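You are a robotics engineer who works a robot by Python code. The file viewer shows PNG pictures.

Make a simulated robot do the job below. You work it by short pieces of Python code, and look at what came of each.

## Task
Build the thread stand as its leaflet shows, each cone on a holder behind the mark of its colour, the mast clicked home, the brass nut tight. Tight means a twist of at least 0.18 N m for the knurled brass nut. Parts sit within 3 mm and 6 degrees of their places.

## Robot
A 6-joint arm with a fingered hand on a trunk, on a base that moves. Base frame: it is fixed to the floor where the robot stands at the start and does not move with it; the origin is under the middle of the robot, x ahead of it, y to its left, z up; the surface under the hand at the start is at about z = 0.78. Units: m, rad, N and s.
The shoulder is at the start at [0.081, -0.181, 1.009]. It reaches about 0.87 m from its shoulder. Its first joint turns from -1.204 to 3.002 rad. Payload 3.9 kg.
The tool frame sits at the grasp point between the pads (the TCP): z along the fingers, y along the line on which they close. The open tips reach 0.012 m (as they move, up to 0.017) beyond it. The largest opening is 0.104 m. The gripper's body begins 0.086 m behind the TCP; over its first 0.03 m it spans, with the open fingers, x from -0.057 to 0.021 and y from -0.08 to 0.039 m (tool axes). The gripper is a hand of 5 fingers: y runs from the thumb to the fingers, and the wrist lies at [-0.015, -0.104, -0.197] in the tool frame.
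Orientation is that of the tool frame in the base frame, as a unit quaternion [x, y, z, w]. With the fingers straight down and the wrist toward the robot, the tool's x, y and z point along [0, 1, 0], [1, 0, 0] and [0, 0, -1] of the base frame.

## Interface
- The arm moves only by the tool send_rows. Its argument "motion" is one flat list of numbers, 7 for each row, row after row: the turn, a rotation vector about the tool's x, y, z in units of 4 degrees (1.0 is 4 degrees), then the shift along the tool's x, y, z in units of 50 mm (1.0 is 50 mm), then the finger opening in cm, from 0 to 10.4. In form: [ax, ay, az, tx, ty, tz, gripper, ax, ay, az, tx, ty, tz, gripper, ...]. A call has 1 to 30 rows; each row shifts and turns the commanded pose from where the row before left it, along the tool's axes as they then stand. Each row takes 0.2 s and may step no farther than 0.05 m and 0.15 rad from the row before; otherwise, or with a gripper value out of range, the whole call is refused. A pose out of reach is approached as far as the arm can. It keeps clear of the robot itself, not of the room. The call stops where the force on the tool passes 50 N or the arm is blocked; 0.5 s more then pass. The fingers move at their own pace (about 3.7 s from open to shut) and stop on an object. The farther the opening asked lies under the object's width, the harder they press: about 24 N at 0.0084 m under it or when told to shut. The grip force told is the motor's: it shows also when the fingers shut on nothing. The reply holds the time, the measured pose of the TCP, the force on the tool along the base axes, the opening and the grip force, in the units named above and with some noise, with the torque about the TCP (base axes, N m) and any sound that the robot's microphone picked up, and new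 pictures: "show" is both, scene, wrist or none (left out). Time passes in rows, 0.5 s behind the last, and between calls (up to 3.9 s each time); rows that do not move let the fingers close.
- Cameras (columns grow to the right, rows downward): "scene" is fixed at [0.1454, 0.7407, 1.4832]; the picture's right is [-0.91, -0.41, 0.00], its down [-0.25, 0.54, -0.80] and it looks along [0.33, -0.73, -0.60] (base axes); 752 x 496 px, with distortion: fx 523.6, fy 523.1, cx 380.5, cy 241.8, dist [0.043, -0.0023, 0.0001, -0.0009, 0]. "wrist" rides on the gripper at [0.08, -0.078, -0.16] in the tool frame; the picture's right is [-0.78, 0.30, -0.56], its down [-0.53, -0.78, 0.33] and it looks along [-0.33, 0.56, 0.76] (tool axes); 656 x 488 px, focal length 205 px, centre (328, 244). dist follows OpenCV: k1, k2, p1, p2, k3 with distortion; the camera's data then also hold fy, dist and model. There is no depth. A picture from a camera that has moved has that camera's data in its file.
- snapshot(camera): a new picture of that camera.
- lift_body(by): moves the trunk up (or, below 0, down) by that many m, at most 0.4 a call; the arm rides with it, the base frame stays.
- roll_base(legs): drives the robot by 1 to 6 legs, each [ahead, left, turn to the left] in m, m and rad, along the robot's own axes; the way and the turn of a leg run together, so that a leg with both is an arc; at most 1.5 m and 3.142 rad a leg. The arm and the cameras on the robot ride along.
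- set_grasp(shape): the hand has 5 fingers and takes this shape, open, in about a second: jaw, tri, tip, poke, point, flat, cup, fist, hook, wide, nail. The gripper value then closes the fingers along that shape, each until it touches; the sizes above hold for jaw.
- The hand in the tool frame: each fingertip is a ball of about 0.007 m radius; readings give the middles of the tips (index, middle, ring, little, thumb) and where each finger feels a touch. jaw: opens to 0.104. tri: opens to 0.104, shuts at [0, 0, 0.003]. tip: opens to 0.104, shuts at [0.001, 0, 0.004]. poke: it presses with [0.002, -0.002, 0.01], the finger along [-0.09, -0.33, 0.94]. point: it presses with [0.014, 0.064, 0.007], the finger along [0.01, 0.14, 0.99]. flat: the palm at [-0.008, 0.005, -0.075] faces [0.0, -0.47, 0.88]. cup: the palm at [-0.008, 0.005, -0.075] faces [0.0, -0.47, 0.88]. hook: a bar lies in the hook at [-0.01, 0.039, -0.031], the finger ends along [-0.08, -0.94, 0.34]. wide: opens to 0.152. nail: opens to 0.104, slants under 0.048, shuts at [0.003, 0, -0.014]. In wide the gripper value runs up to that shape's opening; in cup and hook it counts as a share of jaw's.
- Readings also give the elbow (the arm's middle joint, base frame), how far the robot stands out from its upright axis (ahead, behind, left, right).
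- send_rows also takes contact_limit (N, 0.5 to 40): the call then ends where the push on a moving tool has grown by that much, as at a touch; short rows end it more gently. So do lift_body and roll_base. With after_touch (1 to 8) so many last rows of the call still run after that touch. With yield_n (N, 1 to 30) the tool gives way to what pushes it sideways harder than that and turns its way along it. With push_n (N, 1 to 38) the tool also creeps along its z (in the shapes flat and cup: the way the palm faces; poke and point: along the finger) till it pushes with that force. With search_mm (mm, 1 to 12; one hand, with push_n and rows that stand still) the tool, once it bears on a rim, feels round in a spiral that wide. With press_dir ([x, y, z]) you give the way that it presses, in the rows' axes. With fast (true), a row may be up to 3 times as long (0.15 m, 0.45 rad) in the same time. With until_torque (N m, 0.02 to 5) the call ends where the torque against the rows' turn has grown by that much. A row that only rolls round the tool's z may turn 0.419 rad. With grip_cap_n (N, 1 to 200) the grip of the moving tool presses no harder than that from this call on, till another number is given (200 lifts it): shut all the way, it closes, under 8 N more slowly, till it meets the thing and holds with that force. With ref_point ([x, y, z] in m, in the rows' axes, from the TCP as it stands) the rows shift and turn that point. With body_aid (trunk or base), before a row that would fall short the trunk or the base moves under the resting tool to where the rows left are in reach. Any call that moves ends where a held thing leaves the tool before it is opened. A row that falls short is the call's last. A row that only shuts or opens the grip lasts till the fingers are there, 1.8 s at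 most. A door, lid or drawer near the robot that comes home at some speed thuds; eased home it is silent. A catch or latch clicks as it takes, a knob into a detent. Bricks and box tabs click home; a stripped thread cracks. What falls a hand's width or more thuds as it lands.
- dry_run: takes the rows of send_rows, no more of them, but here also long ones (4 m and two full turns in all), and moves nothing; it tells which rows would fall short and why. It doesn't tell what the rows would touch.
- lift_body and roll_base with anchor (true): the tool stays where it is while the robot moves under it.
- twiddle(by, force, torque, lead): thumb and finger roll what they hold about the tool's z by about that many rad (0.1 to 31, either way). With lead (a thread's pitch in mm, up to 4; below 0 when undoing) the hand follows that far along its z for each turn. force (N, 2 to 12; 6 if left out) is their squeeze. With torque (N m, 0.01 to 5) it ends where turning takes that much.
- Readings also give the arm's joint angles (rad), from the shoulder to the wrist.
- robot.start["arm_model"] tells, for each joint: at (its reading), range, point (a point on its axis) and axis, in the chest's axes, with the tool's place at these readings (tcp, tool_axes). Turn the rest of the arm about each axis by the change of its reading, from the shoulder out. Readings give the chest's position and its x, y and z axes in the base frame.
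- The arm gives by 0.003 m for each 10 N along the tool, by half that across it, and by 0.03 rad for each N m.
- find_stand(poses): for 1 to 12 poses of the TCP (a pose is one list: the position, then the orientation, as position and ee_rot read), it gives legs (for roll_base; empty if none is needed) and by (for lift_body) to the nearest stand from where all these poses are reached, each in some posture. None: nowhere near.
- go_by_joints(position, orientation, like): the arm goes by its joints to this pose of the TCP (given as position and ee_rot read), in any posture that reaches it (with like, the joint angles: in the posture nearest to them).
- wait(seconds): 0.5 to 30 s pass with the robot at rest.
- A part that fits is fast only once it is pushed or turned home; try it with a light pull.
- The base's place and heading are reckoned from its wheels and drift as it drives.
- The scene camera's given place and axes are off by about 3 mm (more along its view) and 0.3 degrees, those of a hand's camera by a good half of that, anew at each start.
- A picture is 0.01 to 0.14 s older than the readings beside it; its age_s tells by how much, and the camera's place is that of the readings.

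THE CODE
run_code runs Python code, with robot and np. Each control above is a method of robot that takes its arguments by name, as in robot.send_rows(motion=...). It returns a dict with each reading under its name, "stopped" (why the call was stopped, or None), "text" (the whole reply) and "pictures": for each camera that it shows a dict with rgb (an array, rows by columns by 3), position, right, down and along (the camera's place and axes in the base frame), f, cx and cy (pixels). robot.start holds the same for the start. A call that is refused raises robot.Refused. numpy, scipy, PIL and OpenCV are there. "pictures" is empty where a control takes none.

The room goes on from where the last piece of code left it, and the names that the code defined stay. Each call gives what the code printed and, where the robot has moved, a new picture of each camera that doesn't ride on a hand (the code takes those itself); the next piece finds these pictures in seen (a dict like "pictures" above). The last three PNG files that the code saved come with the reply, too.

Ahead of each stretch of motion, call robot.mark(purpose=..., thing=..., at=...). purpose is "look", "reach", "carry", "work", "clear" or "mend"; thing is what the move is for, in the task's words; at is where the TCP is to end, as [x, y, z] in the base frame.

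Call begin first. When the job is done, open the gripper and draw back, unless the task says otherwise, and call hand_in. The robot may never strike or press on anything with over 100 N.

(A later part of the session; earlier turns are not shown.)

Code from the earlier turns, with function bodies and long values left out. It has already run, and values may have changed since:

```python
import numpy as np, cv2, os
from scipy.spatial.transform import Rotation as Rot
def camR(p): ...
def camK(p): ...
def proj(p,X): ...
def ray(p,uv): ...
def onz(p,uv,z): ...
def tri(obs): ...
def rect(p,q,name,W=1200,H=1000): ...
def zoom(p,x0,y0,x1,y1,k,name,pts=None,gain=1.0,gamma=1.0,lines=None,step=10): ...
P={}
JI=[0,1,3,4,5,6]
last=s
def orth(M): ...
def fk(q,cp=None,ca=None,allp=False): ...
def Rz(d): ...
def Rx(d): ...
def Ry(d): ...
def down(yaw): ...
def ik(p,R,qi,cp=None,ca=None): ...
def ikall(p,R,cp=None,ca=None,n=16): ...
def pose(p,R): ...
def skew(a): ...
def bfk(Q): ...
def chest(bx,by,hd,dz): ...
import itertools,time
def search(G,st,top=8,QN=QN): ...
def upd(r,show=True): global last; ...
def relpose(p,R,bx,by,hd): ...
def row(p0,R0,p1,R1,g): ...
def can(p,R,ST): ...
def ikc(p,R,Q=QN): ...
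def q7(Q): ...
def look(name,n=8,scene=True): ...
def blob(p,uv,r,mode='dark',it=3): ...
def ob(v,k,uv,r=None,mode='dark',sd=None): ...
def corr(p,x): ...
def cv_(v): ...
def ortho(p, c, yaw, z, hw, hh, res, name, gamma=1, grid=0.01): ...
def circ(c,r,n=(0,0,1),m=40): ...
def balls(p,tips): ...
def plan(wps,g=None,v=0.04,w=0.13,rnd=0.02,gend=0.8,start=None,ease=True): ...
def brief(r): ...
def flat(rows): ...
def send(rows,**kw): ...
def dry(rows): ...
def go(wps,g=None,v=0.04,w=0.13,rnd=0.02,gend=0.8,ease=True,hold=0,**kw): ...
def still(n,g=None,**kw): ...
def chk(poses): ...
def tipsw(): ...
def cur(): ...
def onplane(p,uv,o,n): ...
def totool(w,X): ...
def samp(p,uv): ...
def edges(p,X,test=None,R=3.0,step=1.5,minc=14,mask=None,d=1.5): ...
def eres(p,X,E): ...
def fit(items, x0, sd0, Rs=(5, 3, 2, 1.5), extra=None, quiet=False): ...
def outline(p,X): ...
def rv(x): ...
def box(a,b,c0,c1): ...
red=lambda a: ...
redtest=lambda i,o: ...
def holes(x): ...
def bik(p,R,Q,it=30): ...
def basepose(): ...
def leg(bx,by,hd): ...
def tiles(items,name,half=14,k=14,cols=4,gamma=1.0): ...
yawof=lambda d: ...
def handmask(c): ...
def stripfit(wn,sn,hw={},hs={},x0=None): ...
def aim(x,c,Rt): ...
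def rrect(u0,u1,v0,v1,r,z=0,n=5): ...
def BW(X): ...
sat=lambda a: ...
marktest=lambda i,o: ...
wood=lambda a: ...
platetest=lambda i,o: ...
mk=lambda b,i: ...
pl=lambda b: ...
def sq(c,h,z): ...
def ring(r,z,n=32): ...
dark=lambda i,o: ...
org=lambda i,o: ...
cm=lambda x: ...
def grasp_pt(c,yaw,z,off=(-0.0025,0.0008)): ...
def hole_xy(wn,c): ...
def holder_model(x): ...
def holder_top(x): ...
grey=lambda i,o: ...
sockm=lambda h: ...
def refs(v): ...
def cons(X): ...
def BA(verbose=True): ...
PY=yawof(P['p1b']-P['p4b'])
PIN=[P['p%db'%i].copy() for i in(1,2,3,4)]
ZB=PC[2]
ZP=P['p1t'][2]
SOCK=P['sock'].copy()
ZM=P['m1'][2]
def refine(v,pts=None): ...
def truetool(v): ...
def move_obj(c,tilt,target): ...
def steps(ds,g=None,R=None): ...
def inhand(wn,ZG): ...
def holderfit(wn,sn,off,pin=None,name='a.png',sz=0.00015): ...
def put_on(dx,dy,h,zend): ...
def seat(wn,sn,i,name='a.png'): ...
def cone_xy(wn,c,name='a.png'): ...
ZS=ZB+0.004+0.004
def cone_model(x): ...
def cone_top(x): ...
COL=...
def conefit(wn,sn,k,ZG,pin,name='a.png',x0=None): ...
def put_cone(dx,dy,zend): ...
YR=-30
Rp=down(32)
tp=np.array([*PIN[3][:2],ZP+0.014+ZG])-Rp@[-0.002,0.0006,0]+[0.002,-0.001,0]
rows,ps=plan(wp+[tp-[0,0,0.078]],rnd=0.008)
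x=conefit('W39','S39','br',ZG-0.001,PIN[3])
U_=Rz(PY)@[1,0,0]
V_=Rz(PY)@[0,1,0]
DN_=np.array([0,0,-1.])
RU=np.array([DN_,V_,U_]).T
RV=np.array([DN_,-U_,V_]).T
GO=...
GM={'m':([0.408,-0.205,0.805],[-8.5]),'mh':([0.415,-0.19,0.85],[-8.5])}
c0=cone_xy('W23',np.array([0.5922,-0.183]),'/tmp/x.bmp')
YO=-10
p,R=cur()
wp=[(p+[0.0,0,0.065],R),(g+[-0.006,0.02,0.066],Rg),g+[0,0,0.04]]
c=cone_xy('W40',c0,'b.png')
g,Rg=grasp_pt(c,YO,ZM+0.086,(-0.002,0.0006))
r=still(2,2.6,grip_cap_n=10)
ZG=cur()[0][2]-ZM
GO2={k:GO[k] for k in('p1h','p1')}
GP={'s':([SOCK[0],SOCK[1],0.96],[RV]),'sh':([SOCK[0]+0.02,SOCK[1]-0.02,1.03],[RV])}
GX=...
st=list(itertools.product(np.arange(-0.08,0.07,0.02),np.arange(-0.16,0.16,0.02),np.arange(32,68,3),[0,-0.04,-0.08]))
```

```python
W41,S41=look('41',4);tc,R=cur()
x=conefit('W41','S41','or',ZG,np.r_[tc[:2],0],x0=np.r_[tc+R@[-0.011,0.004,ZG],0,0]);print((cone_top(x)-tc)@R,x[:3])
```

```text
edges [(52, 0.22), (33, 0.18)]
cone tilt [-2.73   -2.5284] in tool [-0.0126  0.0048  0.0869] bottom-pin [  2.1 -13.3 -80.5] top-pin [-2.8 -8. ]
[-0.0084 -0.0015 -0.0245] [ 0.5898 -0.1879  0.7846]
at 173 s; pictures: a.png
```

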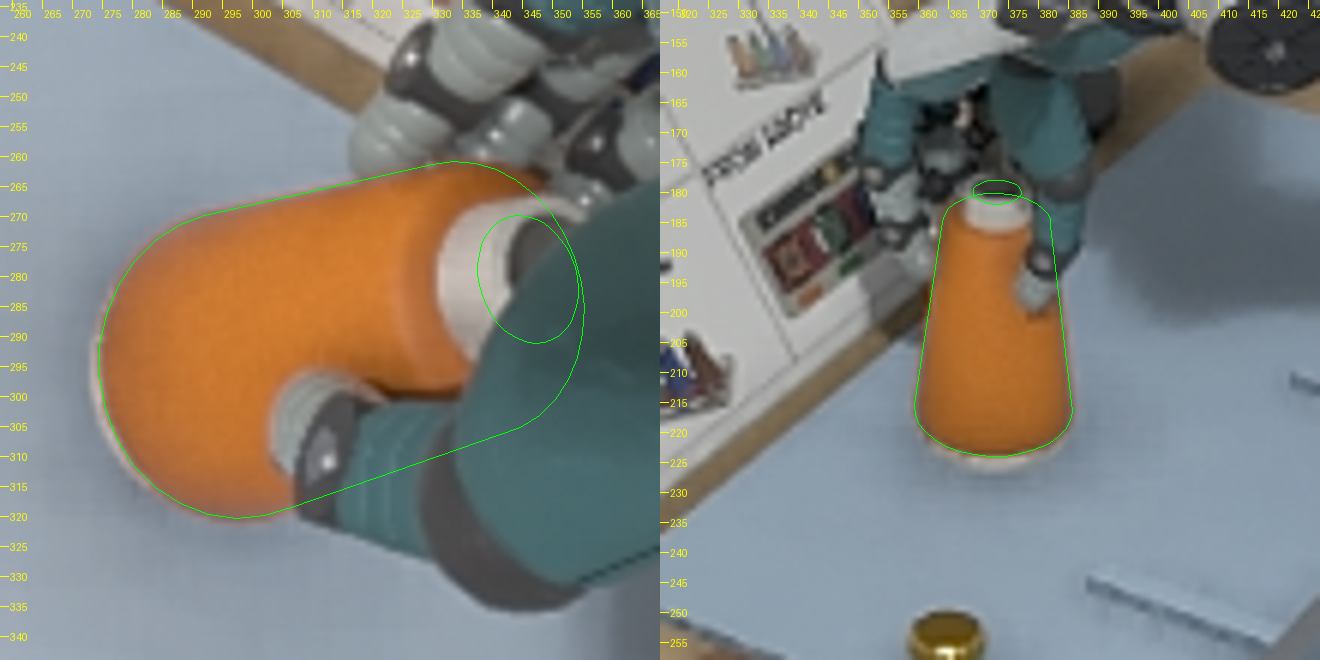

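```python
robot.mark(purpose='carry',thing='orange cone',at=[0.527,0.406,float(ZS+ZG)])
p,R=cur()
r=go([(p+[-0.001,0.001,0.025],R),((0.485,-0.11,0.985),down(0))],2.6,rnd=0.008)
assert r['finger_gap']>0.031 and r['finger_force']>6
brief(upd(robot.roll_base(legs=[leg(0.028,-0.08,54)]),False));print(basepose())
W42,S42=look('42',4);tc,R=cur()
x=conefit('W42','S42','or',ZG,np.r_[tc[:2],0],x0=np.r_[tc+R@[-0.012,0.004,ZG],0,0]);print((cone_top(x)-tc)@R)
```

```text
time_s: 175.1 | position: [0.4844, -0.1118, 0.9815] | force: [0.0, 0.1, -1.4] | moment: [0.01, 0.01, 0.02] | finger_gap: 0.0359 | finger_force: 9.9 | fingertips: [[0.0056, 0.0214, 0.0041], [-0.0112, 0.0299, 0.0033], [-0.0277, 0.0228, -0.0001], [-0.0422, 0.0222, -0.0118], [0.0002, -0.0248, 0.0031]] | touch: [[0.0024, 0.0179, 0.0038], [-0.0129, 0.0236, 0.0034], [-0.0244, 0.0204, 0.0013], -, [-0.002, -0.0185, 0.0032]] | joint angles: [0.014, 0.532, 0.0, 2.051, 0.127, -1.515, 0.726] | joints allow a turn about the tool's z of: [1.047, -2.269]
   yaw 0.00 z [ 0.0057  0.     -1.    ] stopped None
time_s: 177.1 | position: [0.6025, 0.0301, 0.9832] | force: [-0.2, 0.5, -1.8] | moment: [0.0, -0.02, 0.03] | finger_gap: 0.0359 | finger_force: 10.4 | fingertips: [[0.0056, 0.0214, 0.0041], [-0.0112, 0.0299, 0.0033], [-0.0277, 0.0228, -0.0001], [-0.0422, 0.0222, -0.0118], [0.0002, -0.0248, 0.0031]] | touch: [[0.0026, 0.0178, 0.0039], [-0.0138, 0.0239, 0.0038], [-0.0249, 0.0208, 0.0009], -, [-0.0016, -0.0189, 0.0035]] | joint angles: [0.014, 0.536, 0.0, 2.049, 0.131, -1.515, 0.728]
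   yaw 22.02 z [ 0.0056  0.0011 -1.    ] stopped None
(np.float64(0.032280012499144584), np.float64(-0.08169797536423673), np.float64(0.9390958503237281))
  edges [(50, 0.31), (40, 0.3)]
cone tilt [-3.427  -8.5212] in tool [-0.013   0.0042  0.0837] bottom-pin [  9.2 -10.3  34.5] top-pin [-7.3 -3.7]
[-0.0007 -0.008  -0.0266]
at 177 s; pictures: scene, a.png
```

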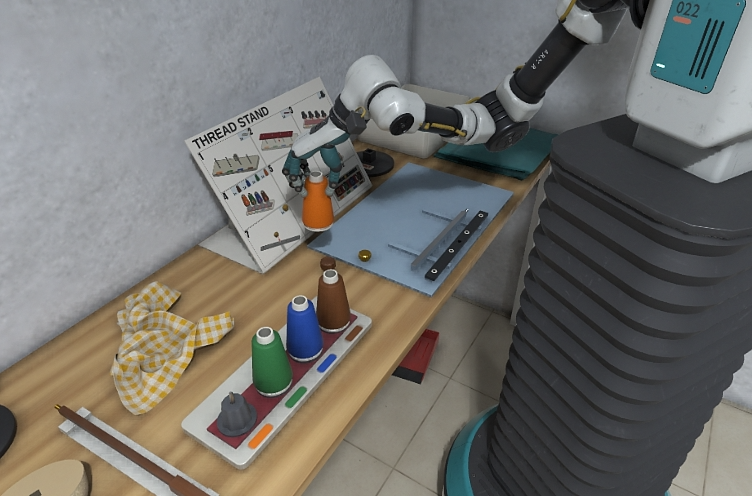

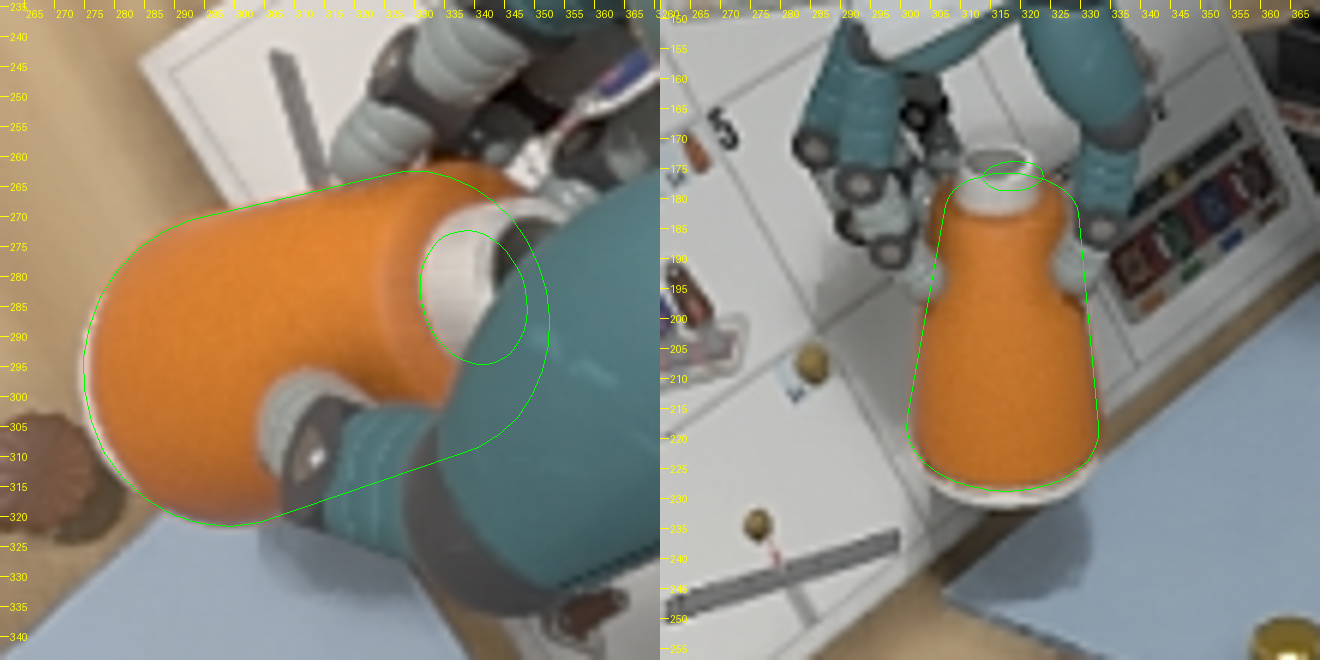

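```python
def conefit(wn,sn,k,ZG,pin,name='a.png',ax=(-0.0025,0.0),held=True):
    w=cv_(wn);sc=cv_(sn);tc,R=truetool(wn);x0=np.r_[tc+R@[ax[0],ax[1],ZG],0,0]
    tp=tc+np.array(w['last']['fingertips'])@R.T
    def fm(p,r):
        uv=proj(p,np.r_[tp,tp-0.015*R[:,2]]);return lambda c:np.linalg.norm(uv-c,axis=1).min()>r
    fw=fm(w,13);t=lambda i,o:COL[k](i)&~COL[k](o)
    ex=lambda x:np.tile((((x[:3]+rv([x[3],x[4],0])@[0,0,ZG-0.004])-tc)@R)[:2]-ax,6)/0.001
    x,E=fit([(w,cone_model,dict(test=t,mask=lambda c:fw(c) and c[0]<322,step=2,d=2)),(sc,cone_model,dict(test=t,mask=fm(sc,8),step=2,d=2))],x0,[.006,.006,0.001]+[.08]*2,Rs=(5,3,2,1.5),extra=ex)
    print('cone tilt',np.degrees(x[3:5]),'in tool',(x[:3]-tc)@R,'bottom-pin',np.round((x[:3]-[*pin[:2],ZP])*1e3,1),'top-pin',np.round((cone_top(x)[:2]-pin[:2])*1e3,1))
    tiles([(p,proj(p,x[:3]+[0,0,0.045])[0],[circ(cone_top(x),0.009),outline(p,cone_model(x))]) for p in(w,sc)],name,half=55,k=6,gamma=0.75)
    return x
Rp=down(50);tp=np.array([*PIN[0][:2],ZP+0.014+ZG])-Rp@[-0.013,0.003,0]
wp=[((0.605,0.2,0.985),down(36)),((0.597,0.36,0.98),down(47)),(tp+[0.015,0,0.004],Rp),tp]
rows,ps=plan(wp+[tp-[0,0,0.078]],rnd=0.010,v=0.035);print(len(rows),chk(ps),dry(rows))
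go(wp,2.6,rnd=0.010,v=0.035)
W43,S43=look('43',4);refine('W43');x=conefit('W43','S43','or',ZG,PIN[0],ax=(-0.0122,0.0005))
```

```text
17 ([0.077, 0.088, 0.099, 0.109, 0.118, 0.124, 0.127, 0.124, 0.114, 0.097, 0.082, 0.078, 0.075, 0.074, 0.061, 0.049, 0.044], array([ 0.87, -0.21,  0.52, -0.35, -0.78,  0.35])) every row is in reach
time_s: 181.1 | position: [0.5219, 0.4044, 0.9652] | force: [-0.3, 0.7, -1.0] | moment: [-0.03, -0.02, -0.04] | finger_gap: 0.0353 | finger_force: 9.8 | fingertips: [[0.0056, 0.0214, 0.0041], [-0.0115, 0.0304, 0.0039], [-0.0277, 0.0228, -0.0001], [-0.0422, 0.0222, -0.0118], [0.0002, -0.0248, 0.0031]] | touch: [[0.0028, 0.0173, 0.0047], [-0.0118, 0.0243, 0.0046], [-0.024, 0.02, 0.0009], -, [-0.0012, -0.0192, 0.0022]] | joint angles: [0.82, -0.23, 0.0, 0.88, -0.304, -1.077, 0.243] | joints allow a turn about the tool's z of: [0.698, -0.873]
   yaw 49.87 z [ 0.0007  0.0019 -1.    ] stopped None
W43 refs 3 left 0.29 fix [ 0.0003 -0.0004 -0.      0.0005  0.0011  0.0016]
  edges [(49, 0.55), (60, 0.24)]
cone tilt [ 0.8506 -1.1588] in tool [-0.0125  0.0034  0.0849] bottom-pin [-0.8  0.5 15.7] top-pin [-3.1 -1.2]
at 181 s; pictures: scene, a.png
```

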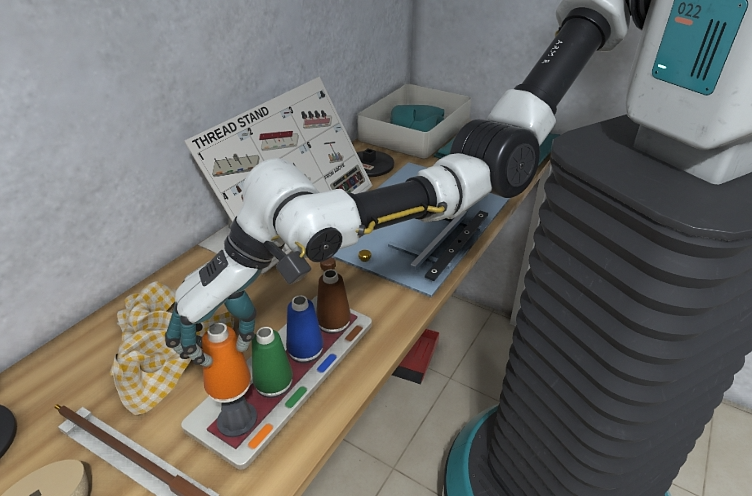

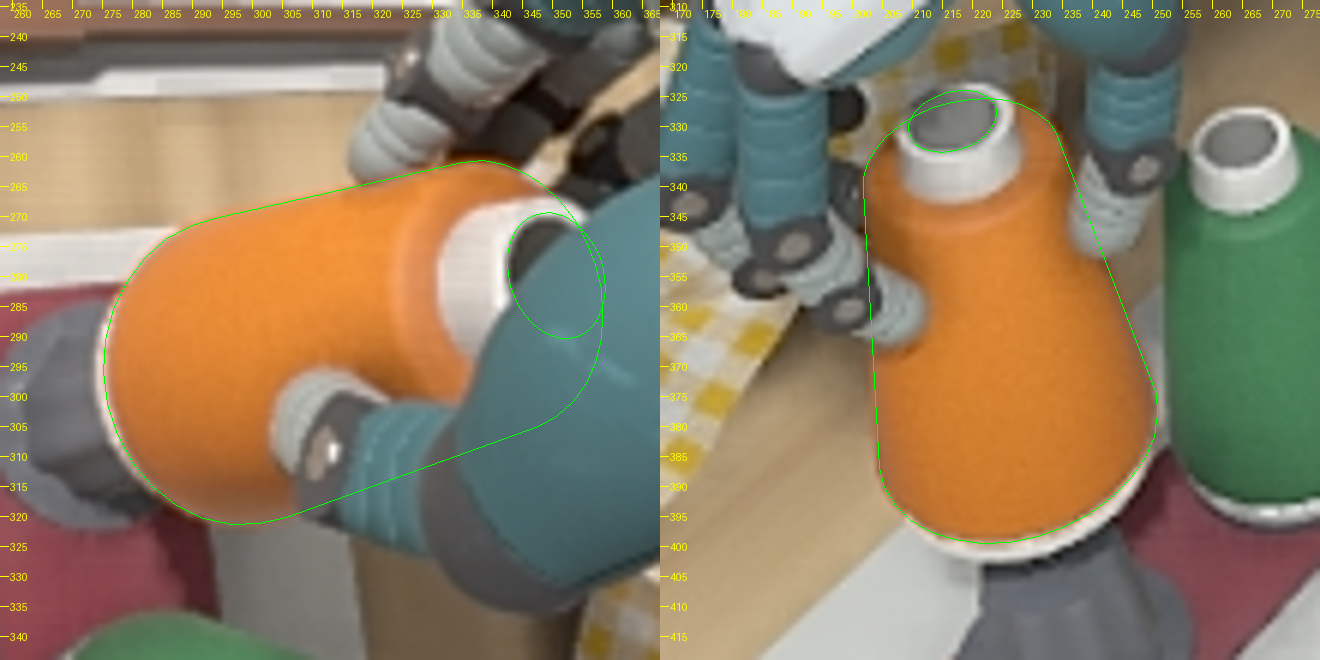

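```python
r=put_cone(1.0,0.0,ZS+0.0855)
if r['position'][2]<ZS+0.089:
    robot.mark(purpose='clear',thing='orange cone',at=[0.523,0.404,0.955]);still(1,5.8)
W44,S44=look('44',4);refine('W44');x=conefit('W44','S44','or',ZG-0.001,PIN[0],ax=(-0.0122,0.0005));print(x[2]-ZB)
MC0=np.array([0.414,-0.17,0])
ortho(cv_('W7'),MC0,-8.5,0.8068,0.16,0.06,0.0002,'b.png',0.8)
ortho(cv_('W5'),MC0,-8.5,0.8068,0.16,0.06,0.0002,'c.png',0.8);
```

```text
every row is in reach
time_s: 185.9 | position: [0.5234, 0.4068, 0.8889] | force: [-0.2, 0.9, 0.8] | moment: [-0.02, -0.01, -0.02] | finger_gap: 0.0351 | finger_force: 10.0 | fingertips: [[0.0056, 0.0214, 0.0041], [-0.0115, 0.0304, 0.0039], [-0.0277, 0.0243, 0.0007], [-0.0422, 0.0222, -0.0118], [-0.0007, -0.024, 0.0022]] | touch: [[0.003, 0.0184, 0.0043], [-0.0127, 0.0237, 0.0044], [-0.025, 0.0197, 0.0017], -, [-0.0026, -0.0194, 0.0032]] | joint angles: [0.855, -0.204, 0.0, 0.553, -0.339, -0.794, 0.34] | joints allow a turn about the tool's z of: [0.349, -0.524] | stopped in row 20: the force on the tool changed by as much as was asked; the commanded pose now lies on the row's line, as far along as the tool got
   yaw 49.87 z [ 0.0007  0.0019 -1.    ] stopped stopped in row 20: the force on the tool changed by as much as was asked; the commanded pose now lies on the row's line, as far along as the tool got
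time_s: 187.2 | position: [0.5232, 0.4067, 0.8885] | force: [-0.1, 0.7, 0.8] | mean force: [-0.11, 0.39, 0.21] | moment: [0.02, 0.01, 0.02] | finger_gap: 0.0578 | finger_force: 0.0 | fingertips: [[0.0056, 0.0358, 0.0034], [-0.0115, 0.036, 0.0045], [-0.0276, 0.0376, -0.0004], [-0.0421, 0.0377, -0.0115], [0.0009, -0.0376, 0.0029]] | joint angles: [0.853, -0.204, 0.0, 0.553, -0.34, -0.794, 0.34] | joints allow a turn about the tool's z of: [0.349, -0.524]
   yaw 49.87 z [ 0.0007  0.0019 -1.    ] stopped None
W44 refs 2 left 0.34 fix [-0.0001  0.0002  0.0007  0.0003  0.0003  0.0004]
  edges [(46, 0.44), (78, 0.17)]
cone tilt [ 0.0731 -0.5924] in tool [-0.0138  0.0024  0.0841] bottom-pin [  0.8   0.9 -61.3] top-pin [-0.3  0.7]
0.008798068427430805
at 187 s; pictures: scene, a.png, b.png, c.png
```

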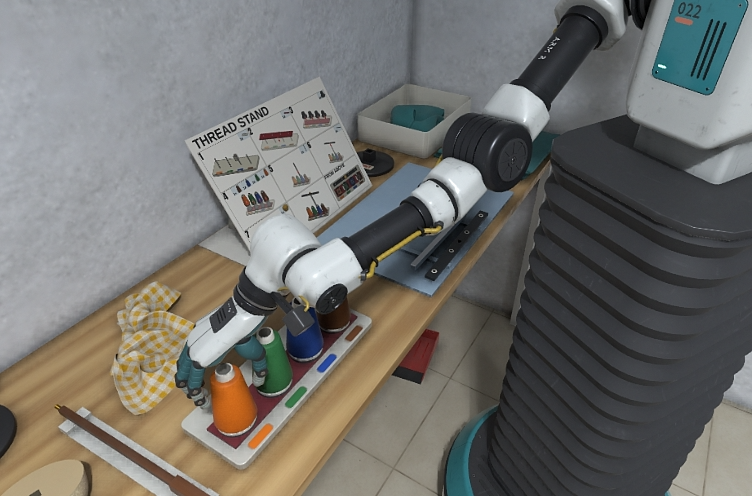

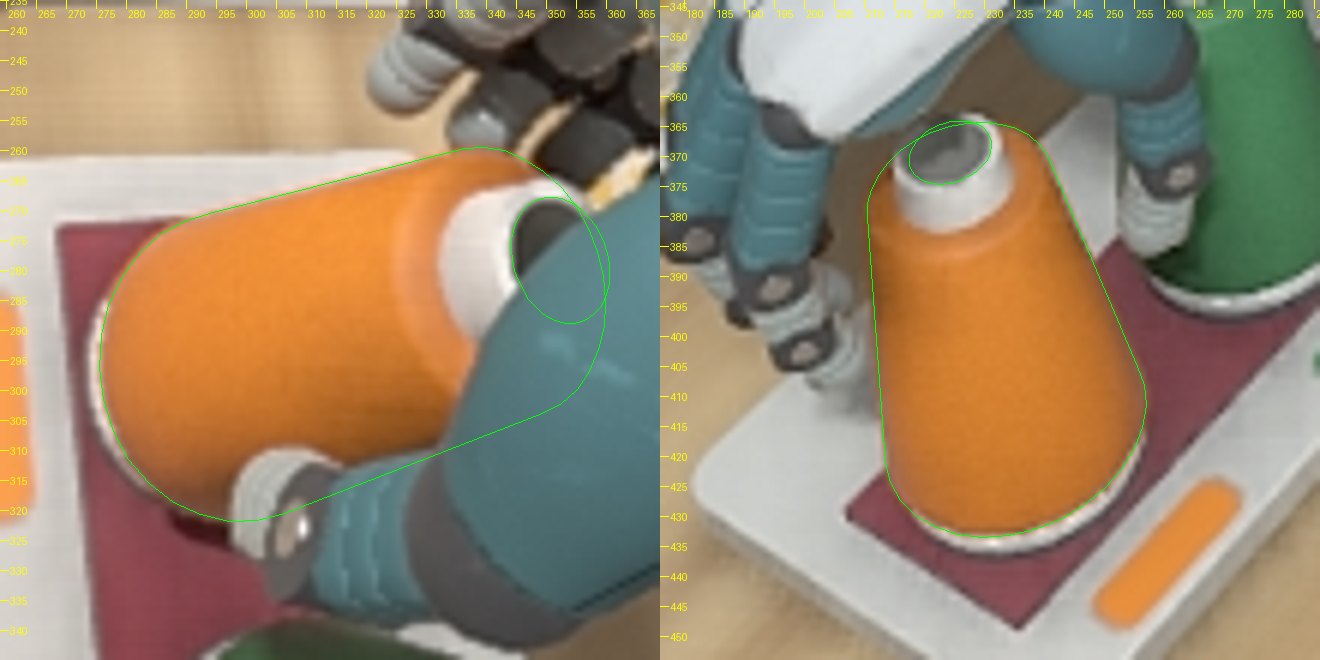

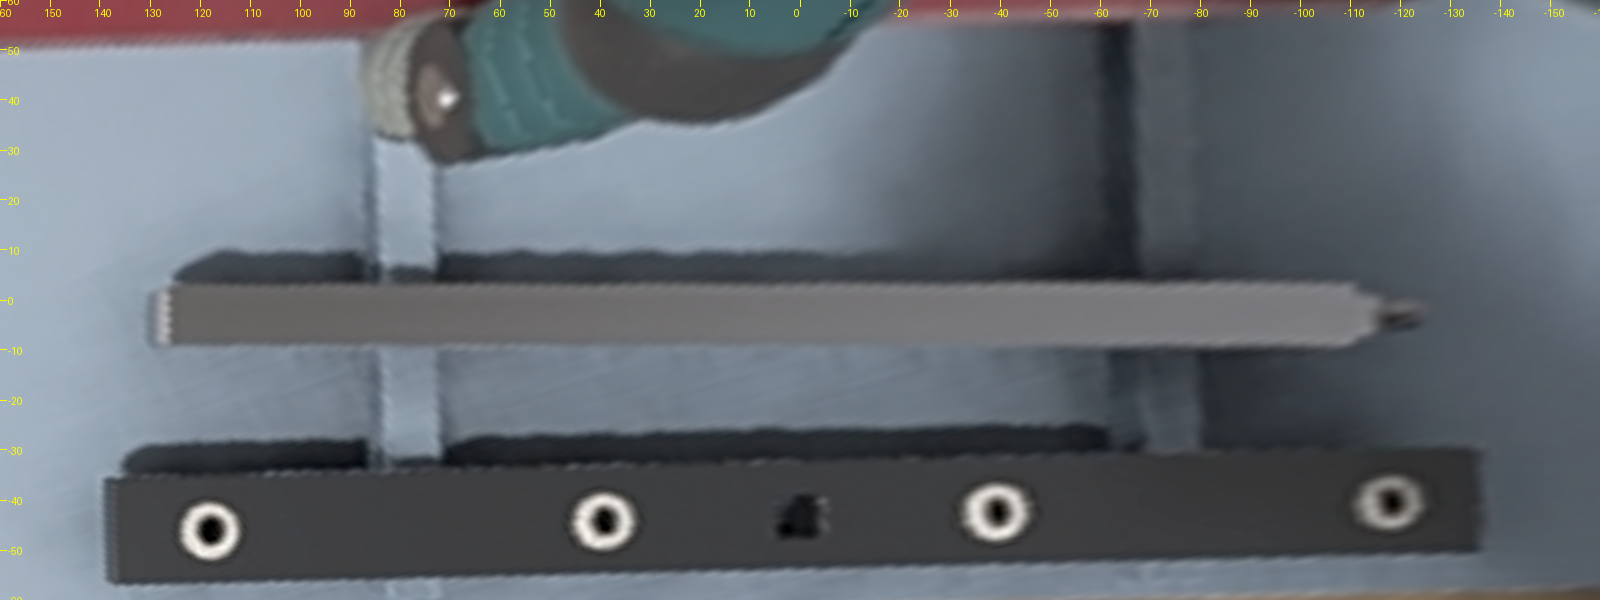

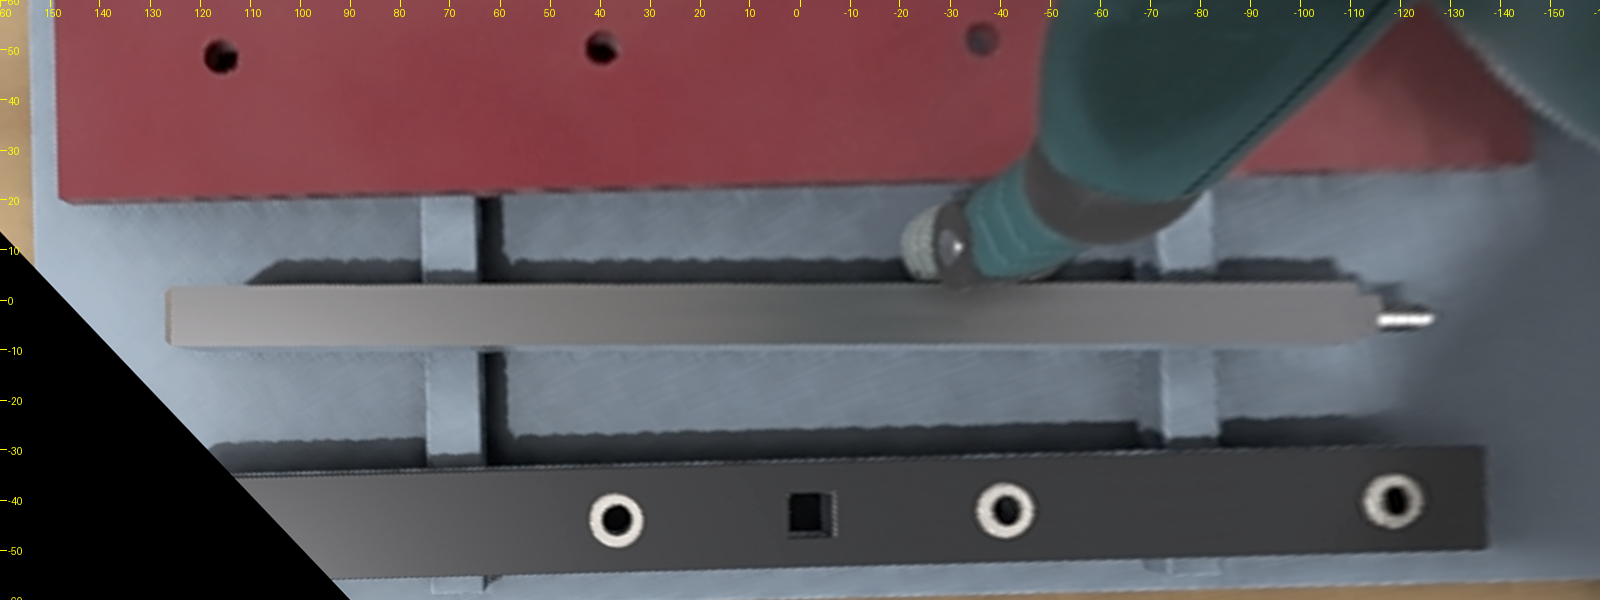

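```python
MY=-8.45;g=MC0+Rz(MY)@[-0.002,-0.033,0.8043];Rg=down(MY);p,R=cur()
wp=[(p+[0.0,0,0.068],R),((0.51,0.07,0.955),down(22)),(g+[0.008,0.04,0.06],down(-6)),(g+[0,0,0.03],Rg)]
rows,ps=plan(wp,2.0,rnd=0.012);print(len(rows),chk(ps),dry(rows))
# look ahead: the turn of the mast to upright
RM1=Rot.from_rotvec(0.5*Rot.from_matrix(RU@Rg.T).as_rotvec()).as_matrix()@Rg
wp2=[(g+[0.004,0.01,0.05],Rg),((0.52,-0.1,1.0),RM1),((0.6,0.03,1.06),Rz(25)@RU),((0.61,0.17,1.06),RV),(np.array([SOCK[0],SOCK[1],1.01]),RV),[SOCK[0],SOCK[1],0.955]]
rows2,ps2=plan(wp2,start=(g,Rg));Q=np.array(last['joint angles'])[JI]
for i,(a,b) in enumerate(ps+ps2):
    Q,e,sv,mg=ikc(a,b,Q)
    if i>=len(ps) and i%2==0: print(np.round(a,3),np.round(a+0.16*b[:,0],3),np.round(Q,2),round(e,3),round(sv,3),round(mg,2))
robot.mark(purpose='reach',thing='mast',at=[float(v) for v in g])
go(wp,2.0,rnd=0.012,gend=0.9)
W45,S45=look('45',4)
ortho(cv_('W45'),MC0,MY,0.8068,0.16,0.06,0.0002,'b.png',0.8);
```

```text
21 ([0.053, 0.068, 0.088, 0.108, 0.12, 0.123, 0.121, 0.117, 0.11, 0.103, 0.094, 0.086, 0.081, 0.077, 0.074, 0.071, 0.07, 0.07, 0.074, 0.078, 0.079], array([-0.96,  0.37,  2.16, -0.48, -1.09,  1.62])) every row is in reach
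[ 0.412 -0.193  0.847] [ 0.434 -0.034  0.845] [-0.94  0.37  2.19 -0.47 -1.15  1.57] 0.0 0.075 0.22
[ 0.437 -0.171  0.888] [ 0.439 -0.013  0.864] [-0.83  0.3   2.26 -0.6  -1.26  1.28] 0.0 0.073 0.26
[ 0.463 -0.148  0.924] [0.447 0.003 0.873] [-0.71  0.22  2.26 -0.75 -1.26  0.99] 0.0 0.08 0.25
[ 0.49  -0.125  0.96 ] [0.46  0.011 0.882] [-0.62  0.19  2.25 -0.88 -1.21  0.74] 0.0 0.086 0.26
[ 0.516 -0.103  0.994] [0.479 0.014 0.891] [-0.56  0.2   2.23 -0.96 -1.13  0.53] 0.0 0.087 0.28
[ 0.533 -0.078  1.01 ] [0.491 0.017 0.889] [-0.56  0.26  2.18 -1.05 -0.97  0.48] 0.0 0.075 0.33
[ 0.549 -0.053  1.022] [0.506 0.02  0.886] [-0.59  0.38  2.12 -1.14 -0.81  0.51] 0.0 0.062 0.39
[ 0.564 -0.028  1.033] [0.528 0.021 0.885] [-0.6   0.55  2.06 -1.24 -0.69  0.6 ] 0.0 0.054 0.46
[ 0.58  -0.003  1.045] [0.556 0.023 0.889] [-0.61  0.76  1.98 -1.38 -0.6   0.75] 0.0 0.05 0.53
[0.595 0.022 1.056] [0.588 0.028 0.896] [-0.61  0.98  1.9  -1.57 -0.53  0.97] 0.0 0.052 0.54
[0.602 0.051 1.06 ] [0.601 0.051 0.9  ] [-0.56  1.18  1.8  -1.98 -0.46  1.48] 0.0 0.05 0.59
[0.604 0.083 1.06 ] [0.604 0.083 0.9  ] [-0.39  1.22  1.73 -2.71 -0.44  2.25] 0.0 0.044 0.16
[0.606 0.115 1.06 ] [0.606 0.115 0.9  ] [-0.18  1.13  1.63 -2.86 -0.66  2.88] 0.143 0.059 0.0
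[0.608 0.147 1.06 ] [0.605 0.148 0.9  ] [ 0.02  1.02  1.39 -2.86 -1.03  3.  ] 0.239 0.074 0.0
[0.603 0.19  1.05 ] [0.659 0.192 0.9  ] [ 0.9   0.57  0.22 -1.65  1.93 -0.74] 0.0 0.021 0.08
[0.58  0.256 1.017] [0.58  0.256 0.857] [ 0.58  0.42  0.58 -1.18  1.52 -0.35] 0.0 0.051 0.49
[0.574 0.273 0.964] [0.574 0.273 0.804] [ 0.86  0.35  0.03 -1.3   1.61 -0.74] 0.051 0.004 0.0
time_s: 192.6 | position: [0.4098, -0.2039, 0.8345] | force: [-0.1, 0.6, -0.3] | moment: [0.02, -0.02, 0.02] | finger_gap: 0.0206 | finger_force: 0.1 | fingertips: [[0.0057, 0.0163, 0.0046], [-0.0106, 0.0168, 0.0044], [-0.0272, 0.0183, 0.0001], [-0.0431, 0.0203, -0.0114], [-0.0006, -0.0177, 0.0032]] | joint angles: [-0.956, 0.361, 0.0, 2.157, -0.494, -1.1, 1.607] | joints allow a turn about the tool's z of: [1.222, -0.524]
   yaw -8.28 z [ 0.0028 -0.0002 -1.    ] stopped None
at 193 s; pictures: scene, b.png
```

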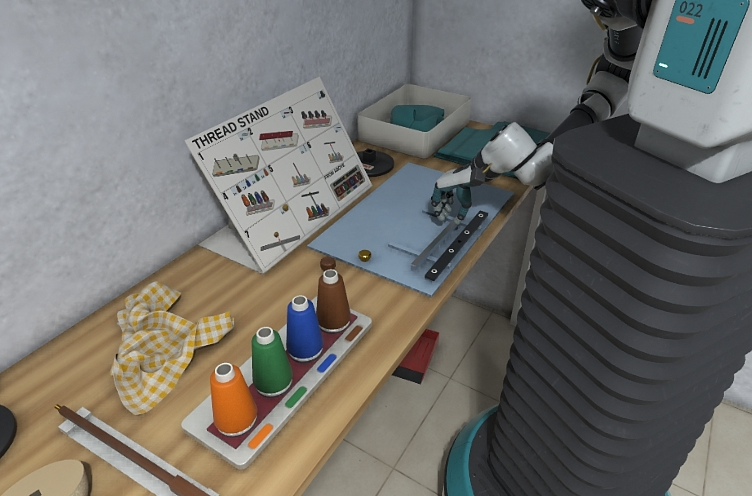

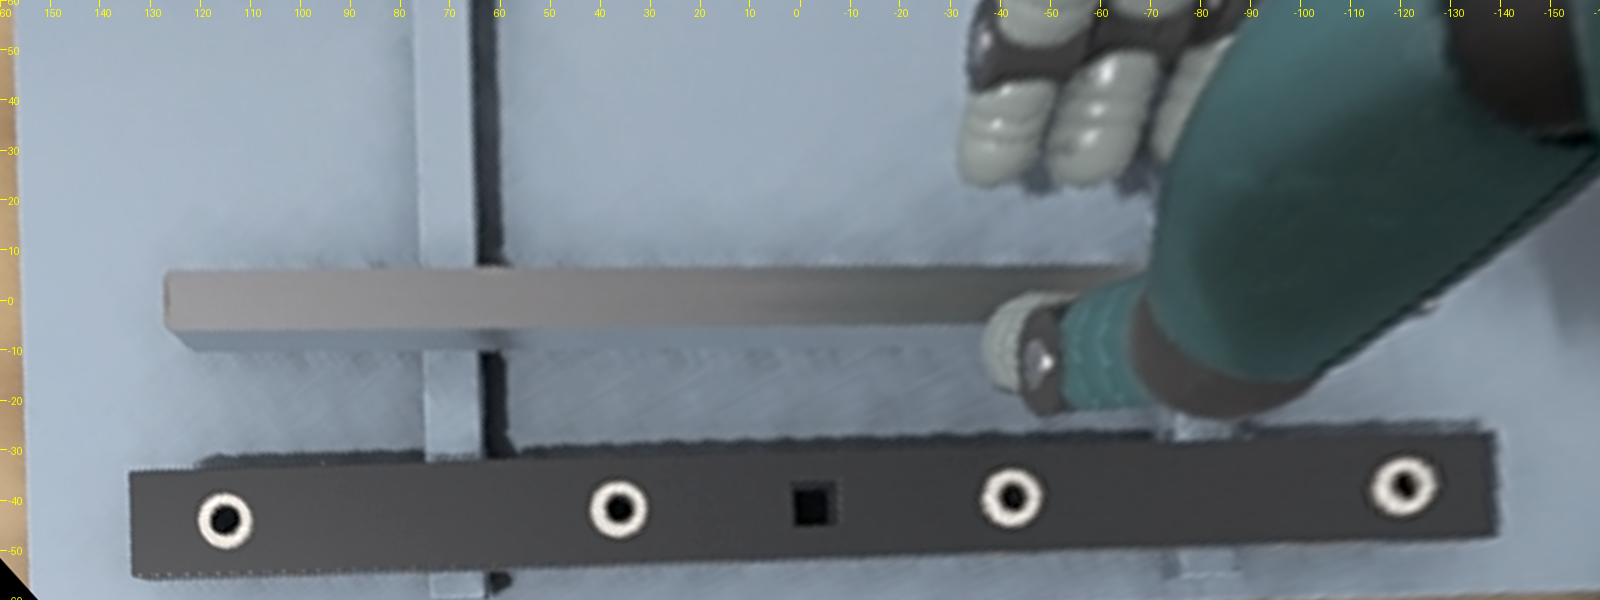

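```python
MY=-8.2;g=MC0+Rz(-8.45)@[0.0013,-0.033,0.8045];Rg=down(MY)
go([(g+[0,0,0.02],Rg),g],2.0,v=0.006,rnd=0.003,ease=False,contact_limit=3);print(g)
W46=look('46',4,False)
ortho(cv_('W46'),MC0,-8.45,0.8068,0.16,0.06,0.0002,'b.png',0.8);
print((cur()[0]-MC0)@Rz(-8.45))
```

```text
time_s: 194.2 | position: [0.4092, -0.2027, 0.8023] | force: [0.4, 1.1, 0.1] | moment: [-0.01, -0.03, 0.01] | finger_gap: 0.0206 | finger_force: 0.2 | fingertips: [[0.0057, 0.0163, 0.0046], [-0.0106, 0.0168, 0.0044], [-0.0272, 0.0183, 0.0001], [-0.0431, 0.0203, -0.0114], [-0.0006, -0.0177, 0.0032]] | joint angles: [-0.901, 0.302, 0.0, 2.044, -0.529, -1.025, 1.595] | joints allow a turn about the tool's z of: [1.396, -0.873]
   yaw -8.28 z [ 0.0028 -0.0002 -1.    ] stopped None
[ 0.4104 -0.2028  0.8045]
[ 0.0001 -0.0331  0.8023]
at 194 s; pictures: scene, b.png
```

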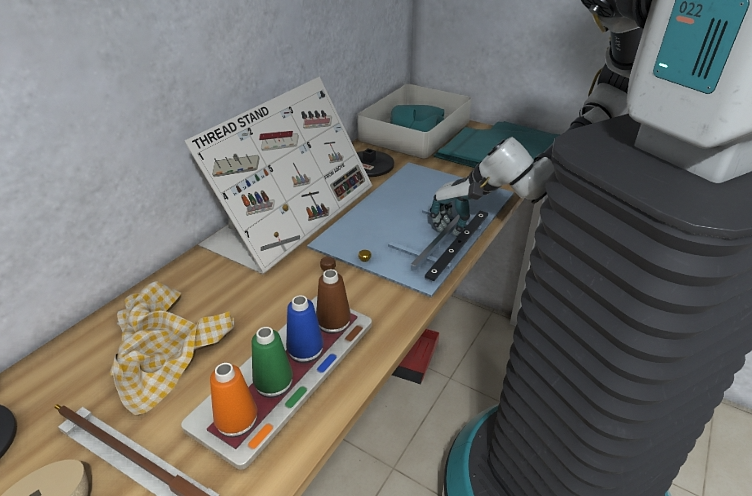

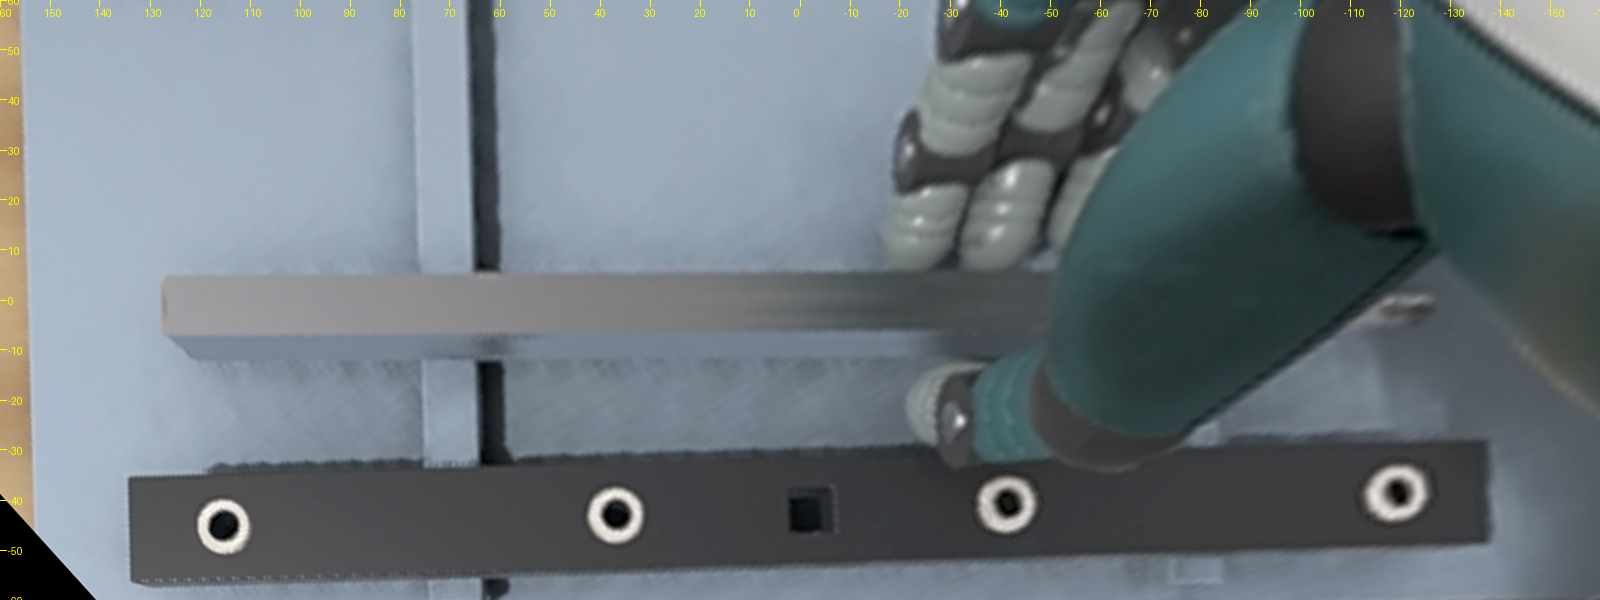

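```python
send(steps([(0,0,1.8),(0,0,0),(0,0,0)],g=0.0),grip_cap_n=30)
W47,S47=look('47',4)
ortho(cv_('W47'),MC0,-8.45,0.8068,0.16,0.06,0.0002,'b.png',0.8)
Qa=np.array(last['joint angles'])[JI]
for z in(1.03,1.0,0.975,0.955):
    for dz in(0,0.04,0.08,0.12):
        Q,e,sv,mg=ikc([SOCK[0],SOCK[1],z+dz],RV,[0.5,0.4,1.0,1.7,-1.5,2.4]);print(z,dz,np.round(Q,2),round(e,3),round(sv,3),round(mg,2))
print([np.round(q,2) for q in ikall(np.array([SOCK[0],SOCK[1],1.04]),RV,n=24)])
```

```text
time_s: 195.3 | position: [0.4088, -0.202, 0.8054] | force: [-0.2, 0.0, 0.6] | mean force: [0.53, -0.43, 0.49] | moment: [-0.03, 0.0, 0.01] | finger_gap: 0.0072 | finger_force: 24.1 | fingertips: [[0.0063, 0.0098, 0.0042], [-0.0103, 0.0087, 0.0042], [-0.0283, 0.0071, 0.0019], [-0.0426, 0.007, -0.0121], [0.0016, -0.0122, 0.0018]] | touch: [[0.0071, 0.006, 0.0046], [-0.0102, 0.004, 0.004], [-0.0269, 0.0024, -0.0003], -, [0.0008, -0.0064, 0.003]] | joint angles: [-0.906, 0.305, 0.0, 2.051, -0.527, -1.03, 1.597] | joints allow a turn about the tool's z of: [1.396, -0.873]
   yaw -8.27 z [ 0.0026 -0.003  -1.    ] stopped None
1.03 0 [ 0.54  0.48  1.09  1.96 -1.37  3.  ] 0.061 0.063 0.0
1.03 0.04 [ 0.51  0.52  1.24  1.98 -1.32  3.  ] 0.092 0.072 0.0
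1.03 0.08 [ 0.51  0.56  1.35  1.99 -1.29  3.  ] 0.12 0.078 0.0
1.03 0.12 [ 0.52  0.59  1.45  2.   -1.25  3.  ] 0.145 0.083 0.0
1.0 0 [ 0.58  0.45  0.93  1.95 -1.41  3.  ] 0.033 0.051 0.0
1.0 0.04 [ 0.53  0.49  1.13  1.97 -1.36  3.  ] 0.069 0.065 0.0
1.0 0.08 [ 0.51  0.53  1.27  1.98 -1.31  3.  ] 0.099 0.074 0.0
1.0 0.12 [ 0.51  0.57  1.38  1.99 -1.28  3.  ] 0.127 0.08 0.0
0.975 0 [ 0.64  0.43  0.76  1.93 -1.46  3.  ] 0.004 0.036 0.0
0.975 0.04 [ 0.55  0.47  1.02  1.96 -1.39  3.  ] 0.047 0.057 0.0
0.975 0.08 [ 0.52  0.51  1.19  1.97 -1.34  3.  ] 0.081 0.069 0.0
0.975 0.12 [ 0.51  0.54  1.31  1.98 -1.3   3.  ] 0.11 0.076 0.0
0.955 0 [ 0.76  0.4   0.48  1.89 -1.52  2.86] 0.0 0.011 0.14
0.955 0.04 [ 0.58  0.45  0.9   1.95 -1.42  3.  ] 0.028 0.049 0.0
0.955 0.08 [ 0.53  0.49  1.11  1.97 -1.36  3.  ] 0.065 0.064 0.0
0.955 0.12 [ 0.51  0.53  1.25  1.98 -1.32  3.  ] 0.096 0.073 0.0
[array([ 0.53,  0.49,  0.  ,  1.13,  1.96, -1.36, -3.  ]), array([ 0.59,  0.4 ,  0.  ,  0.66, -1.2 ,  1.47, -0.27])]
at 195 s; pictures: scene, b.png
```

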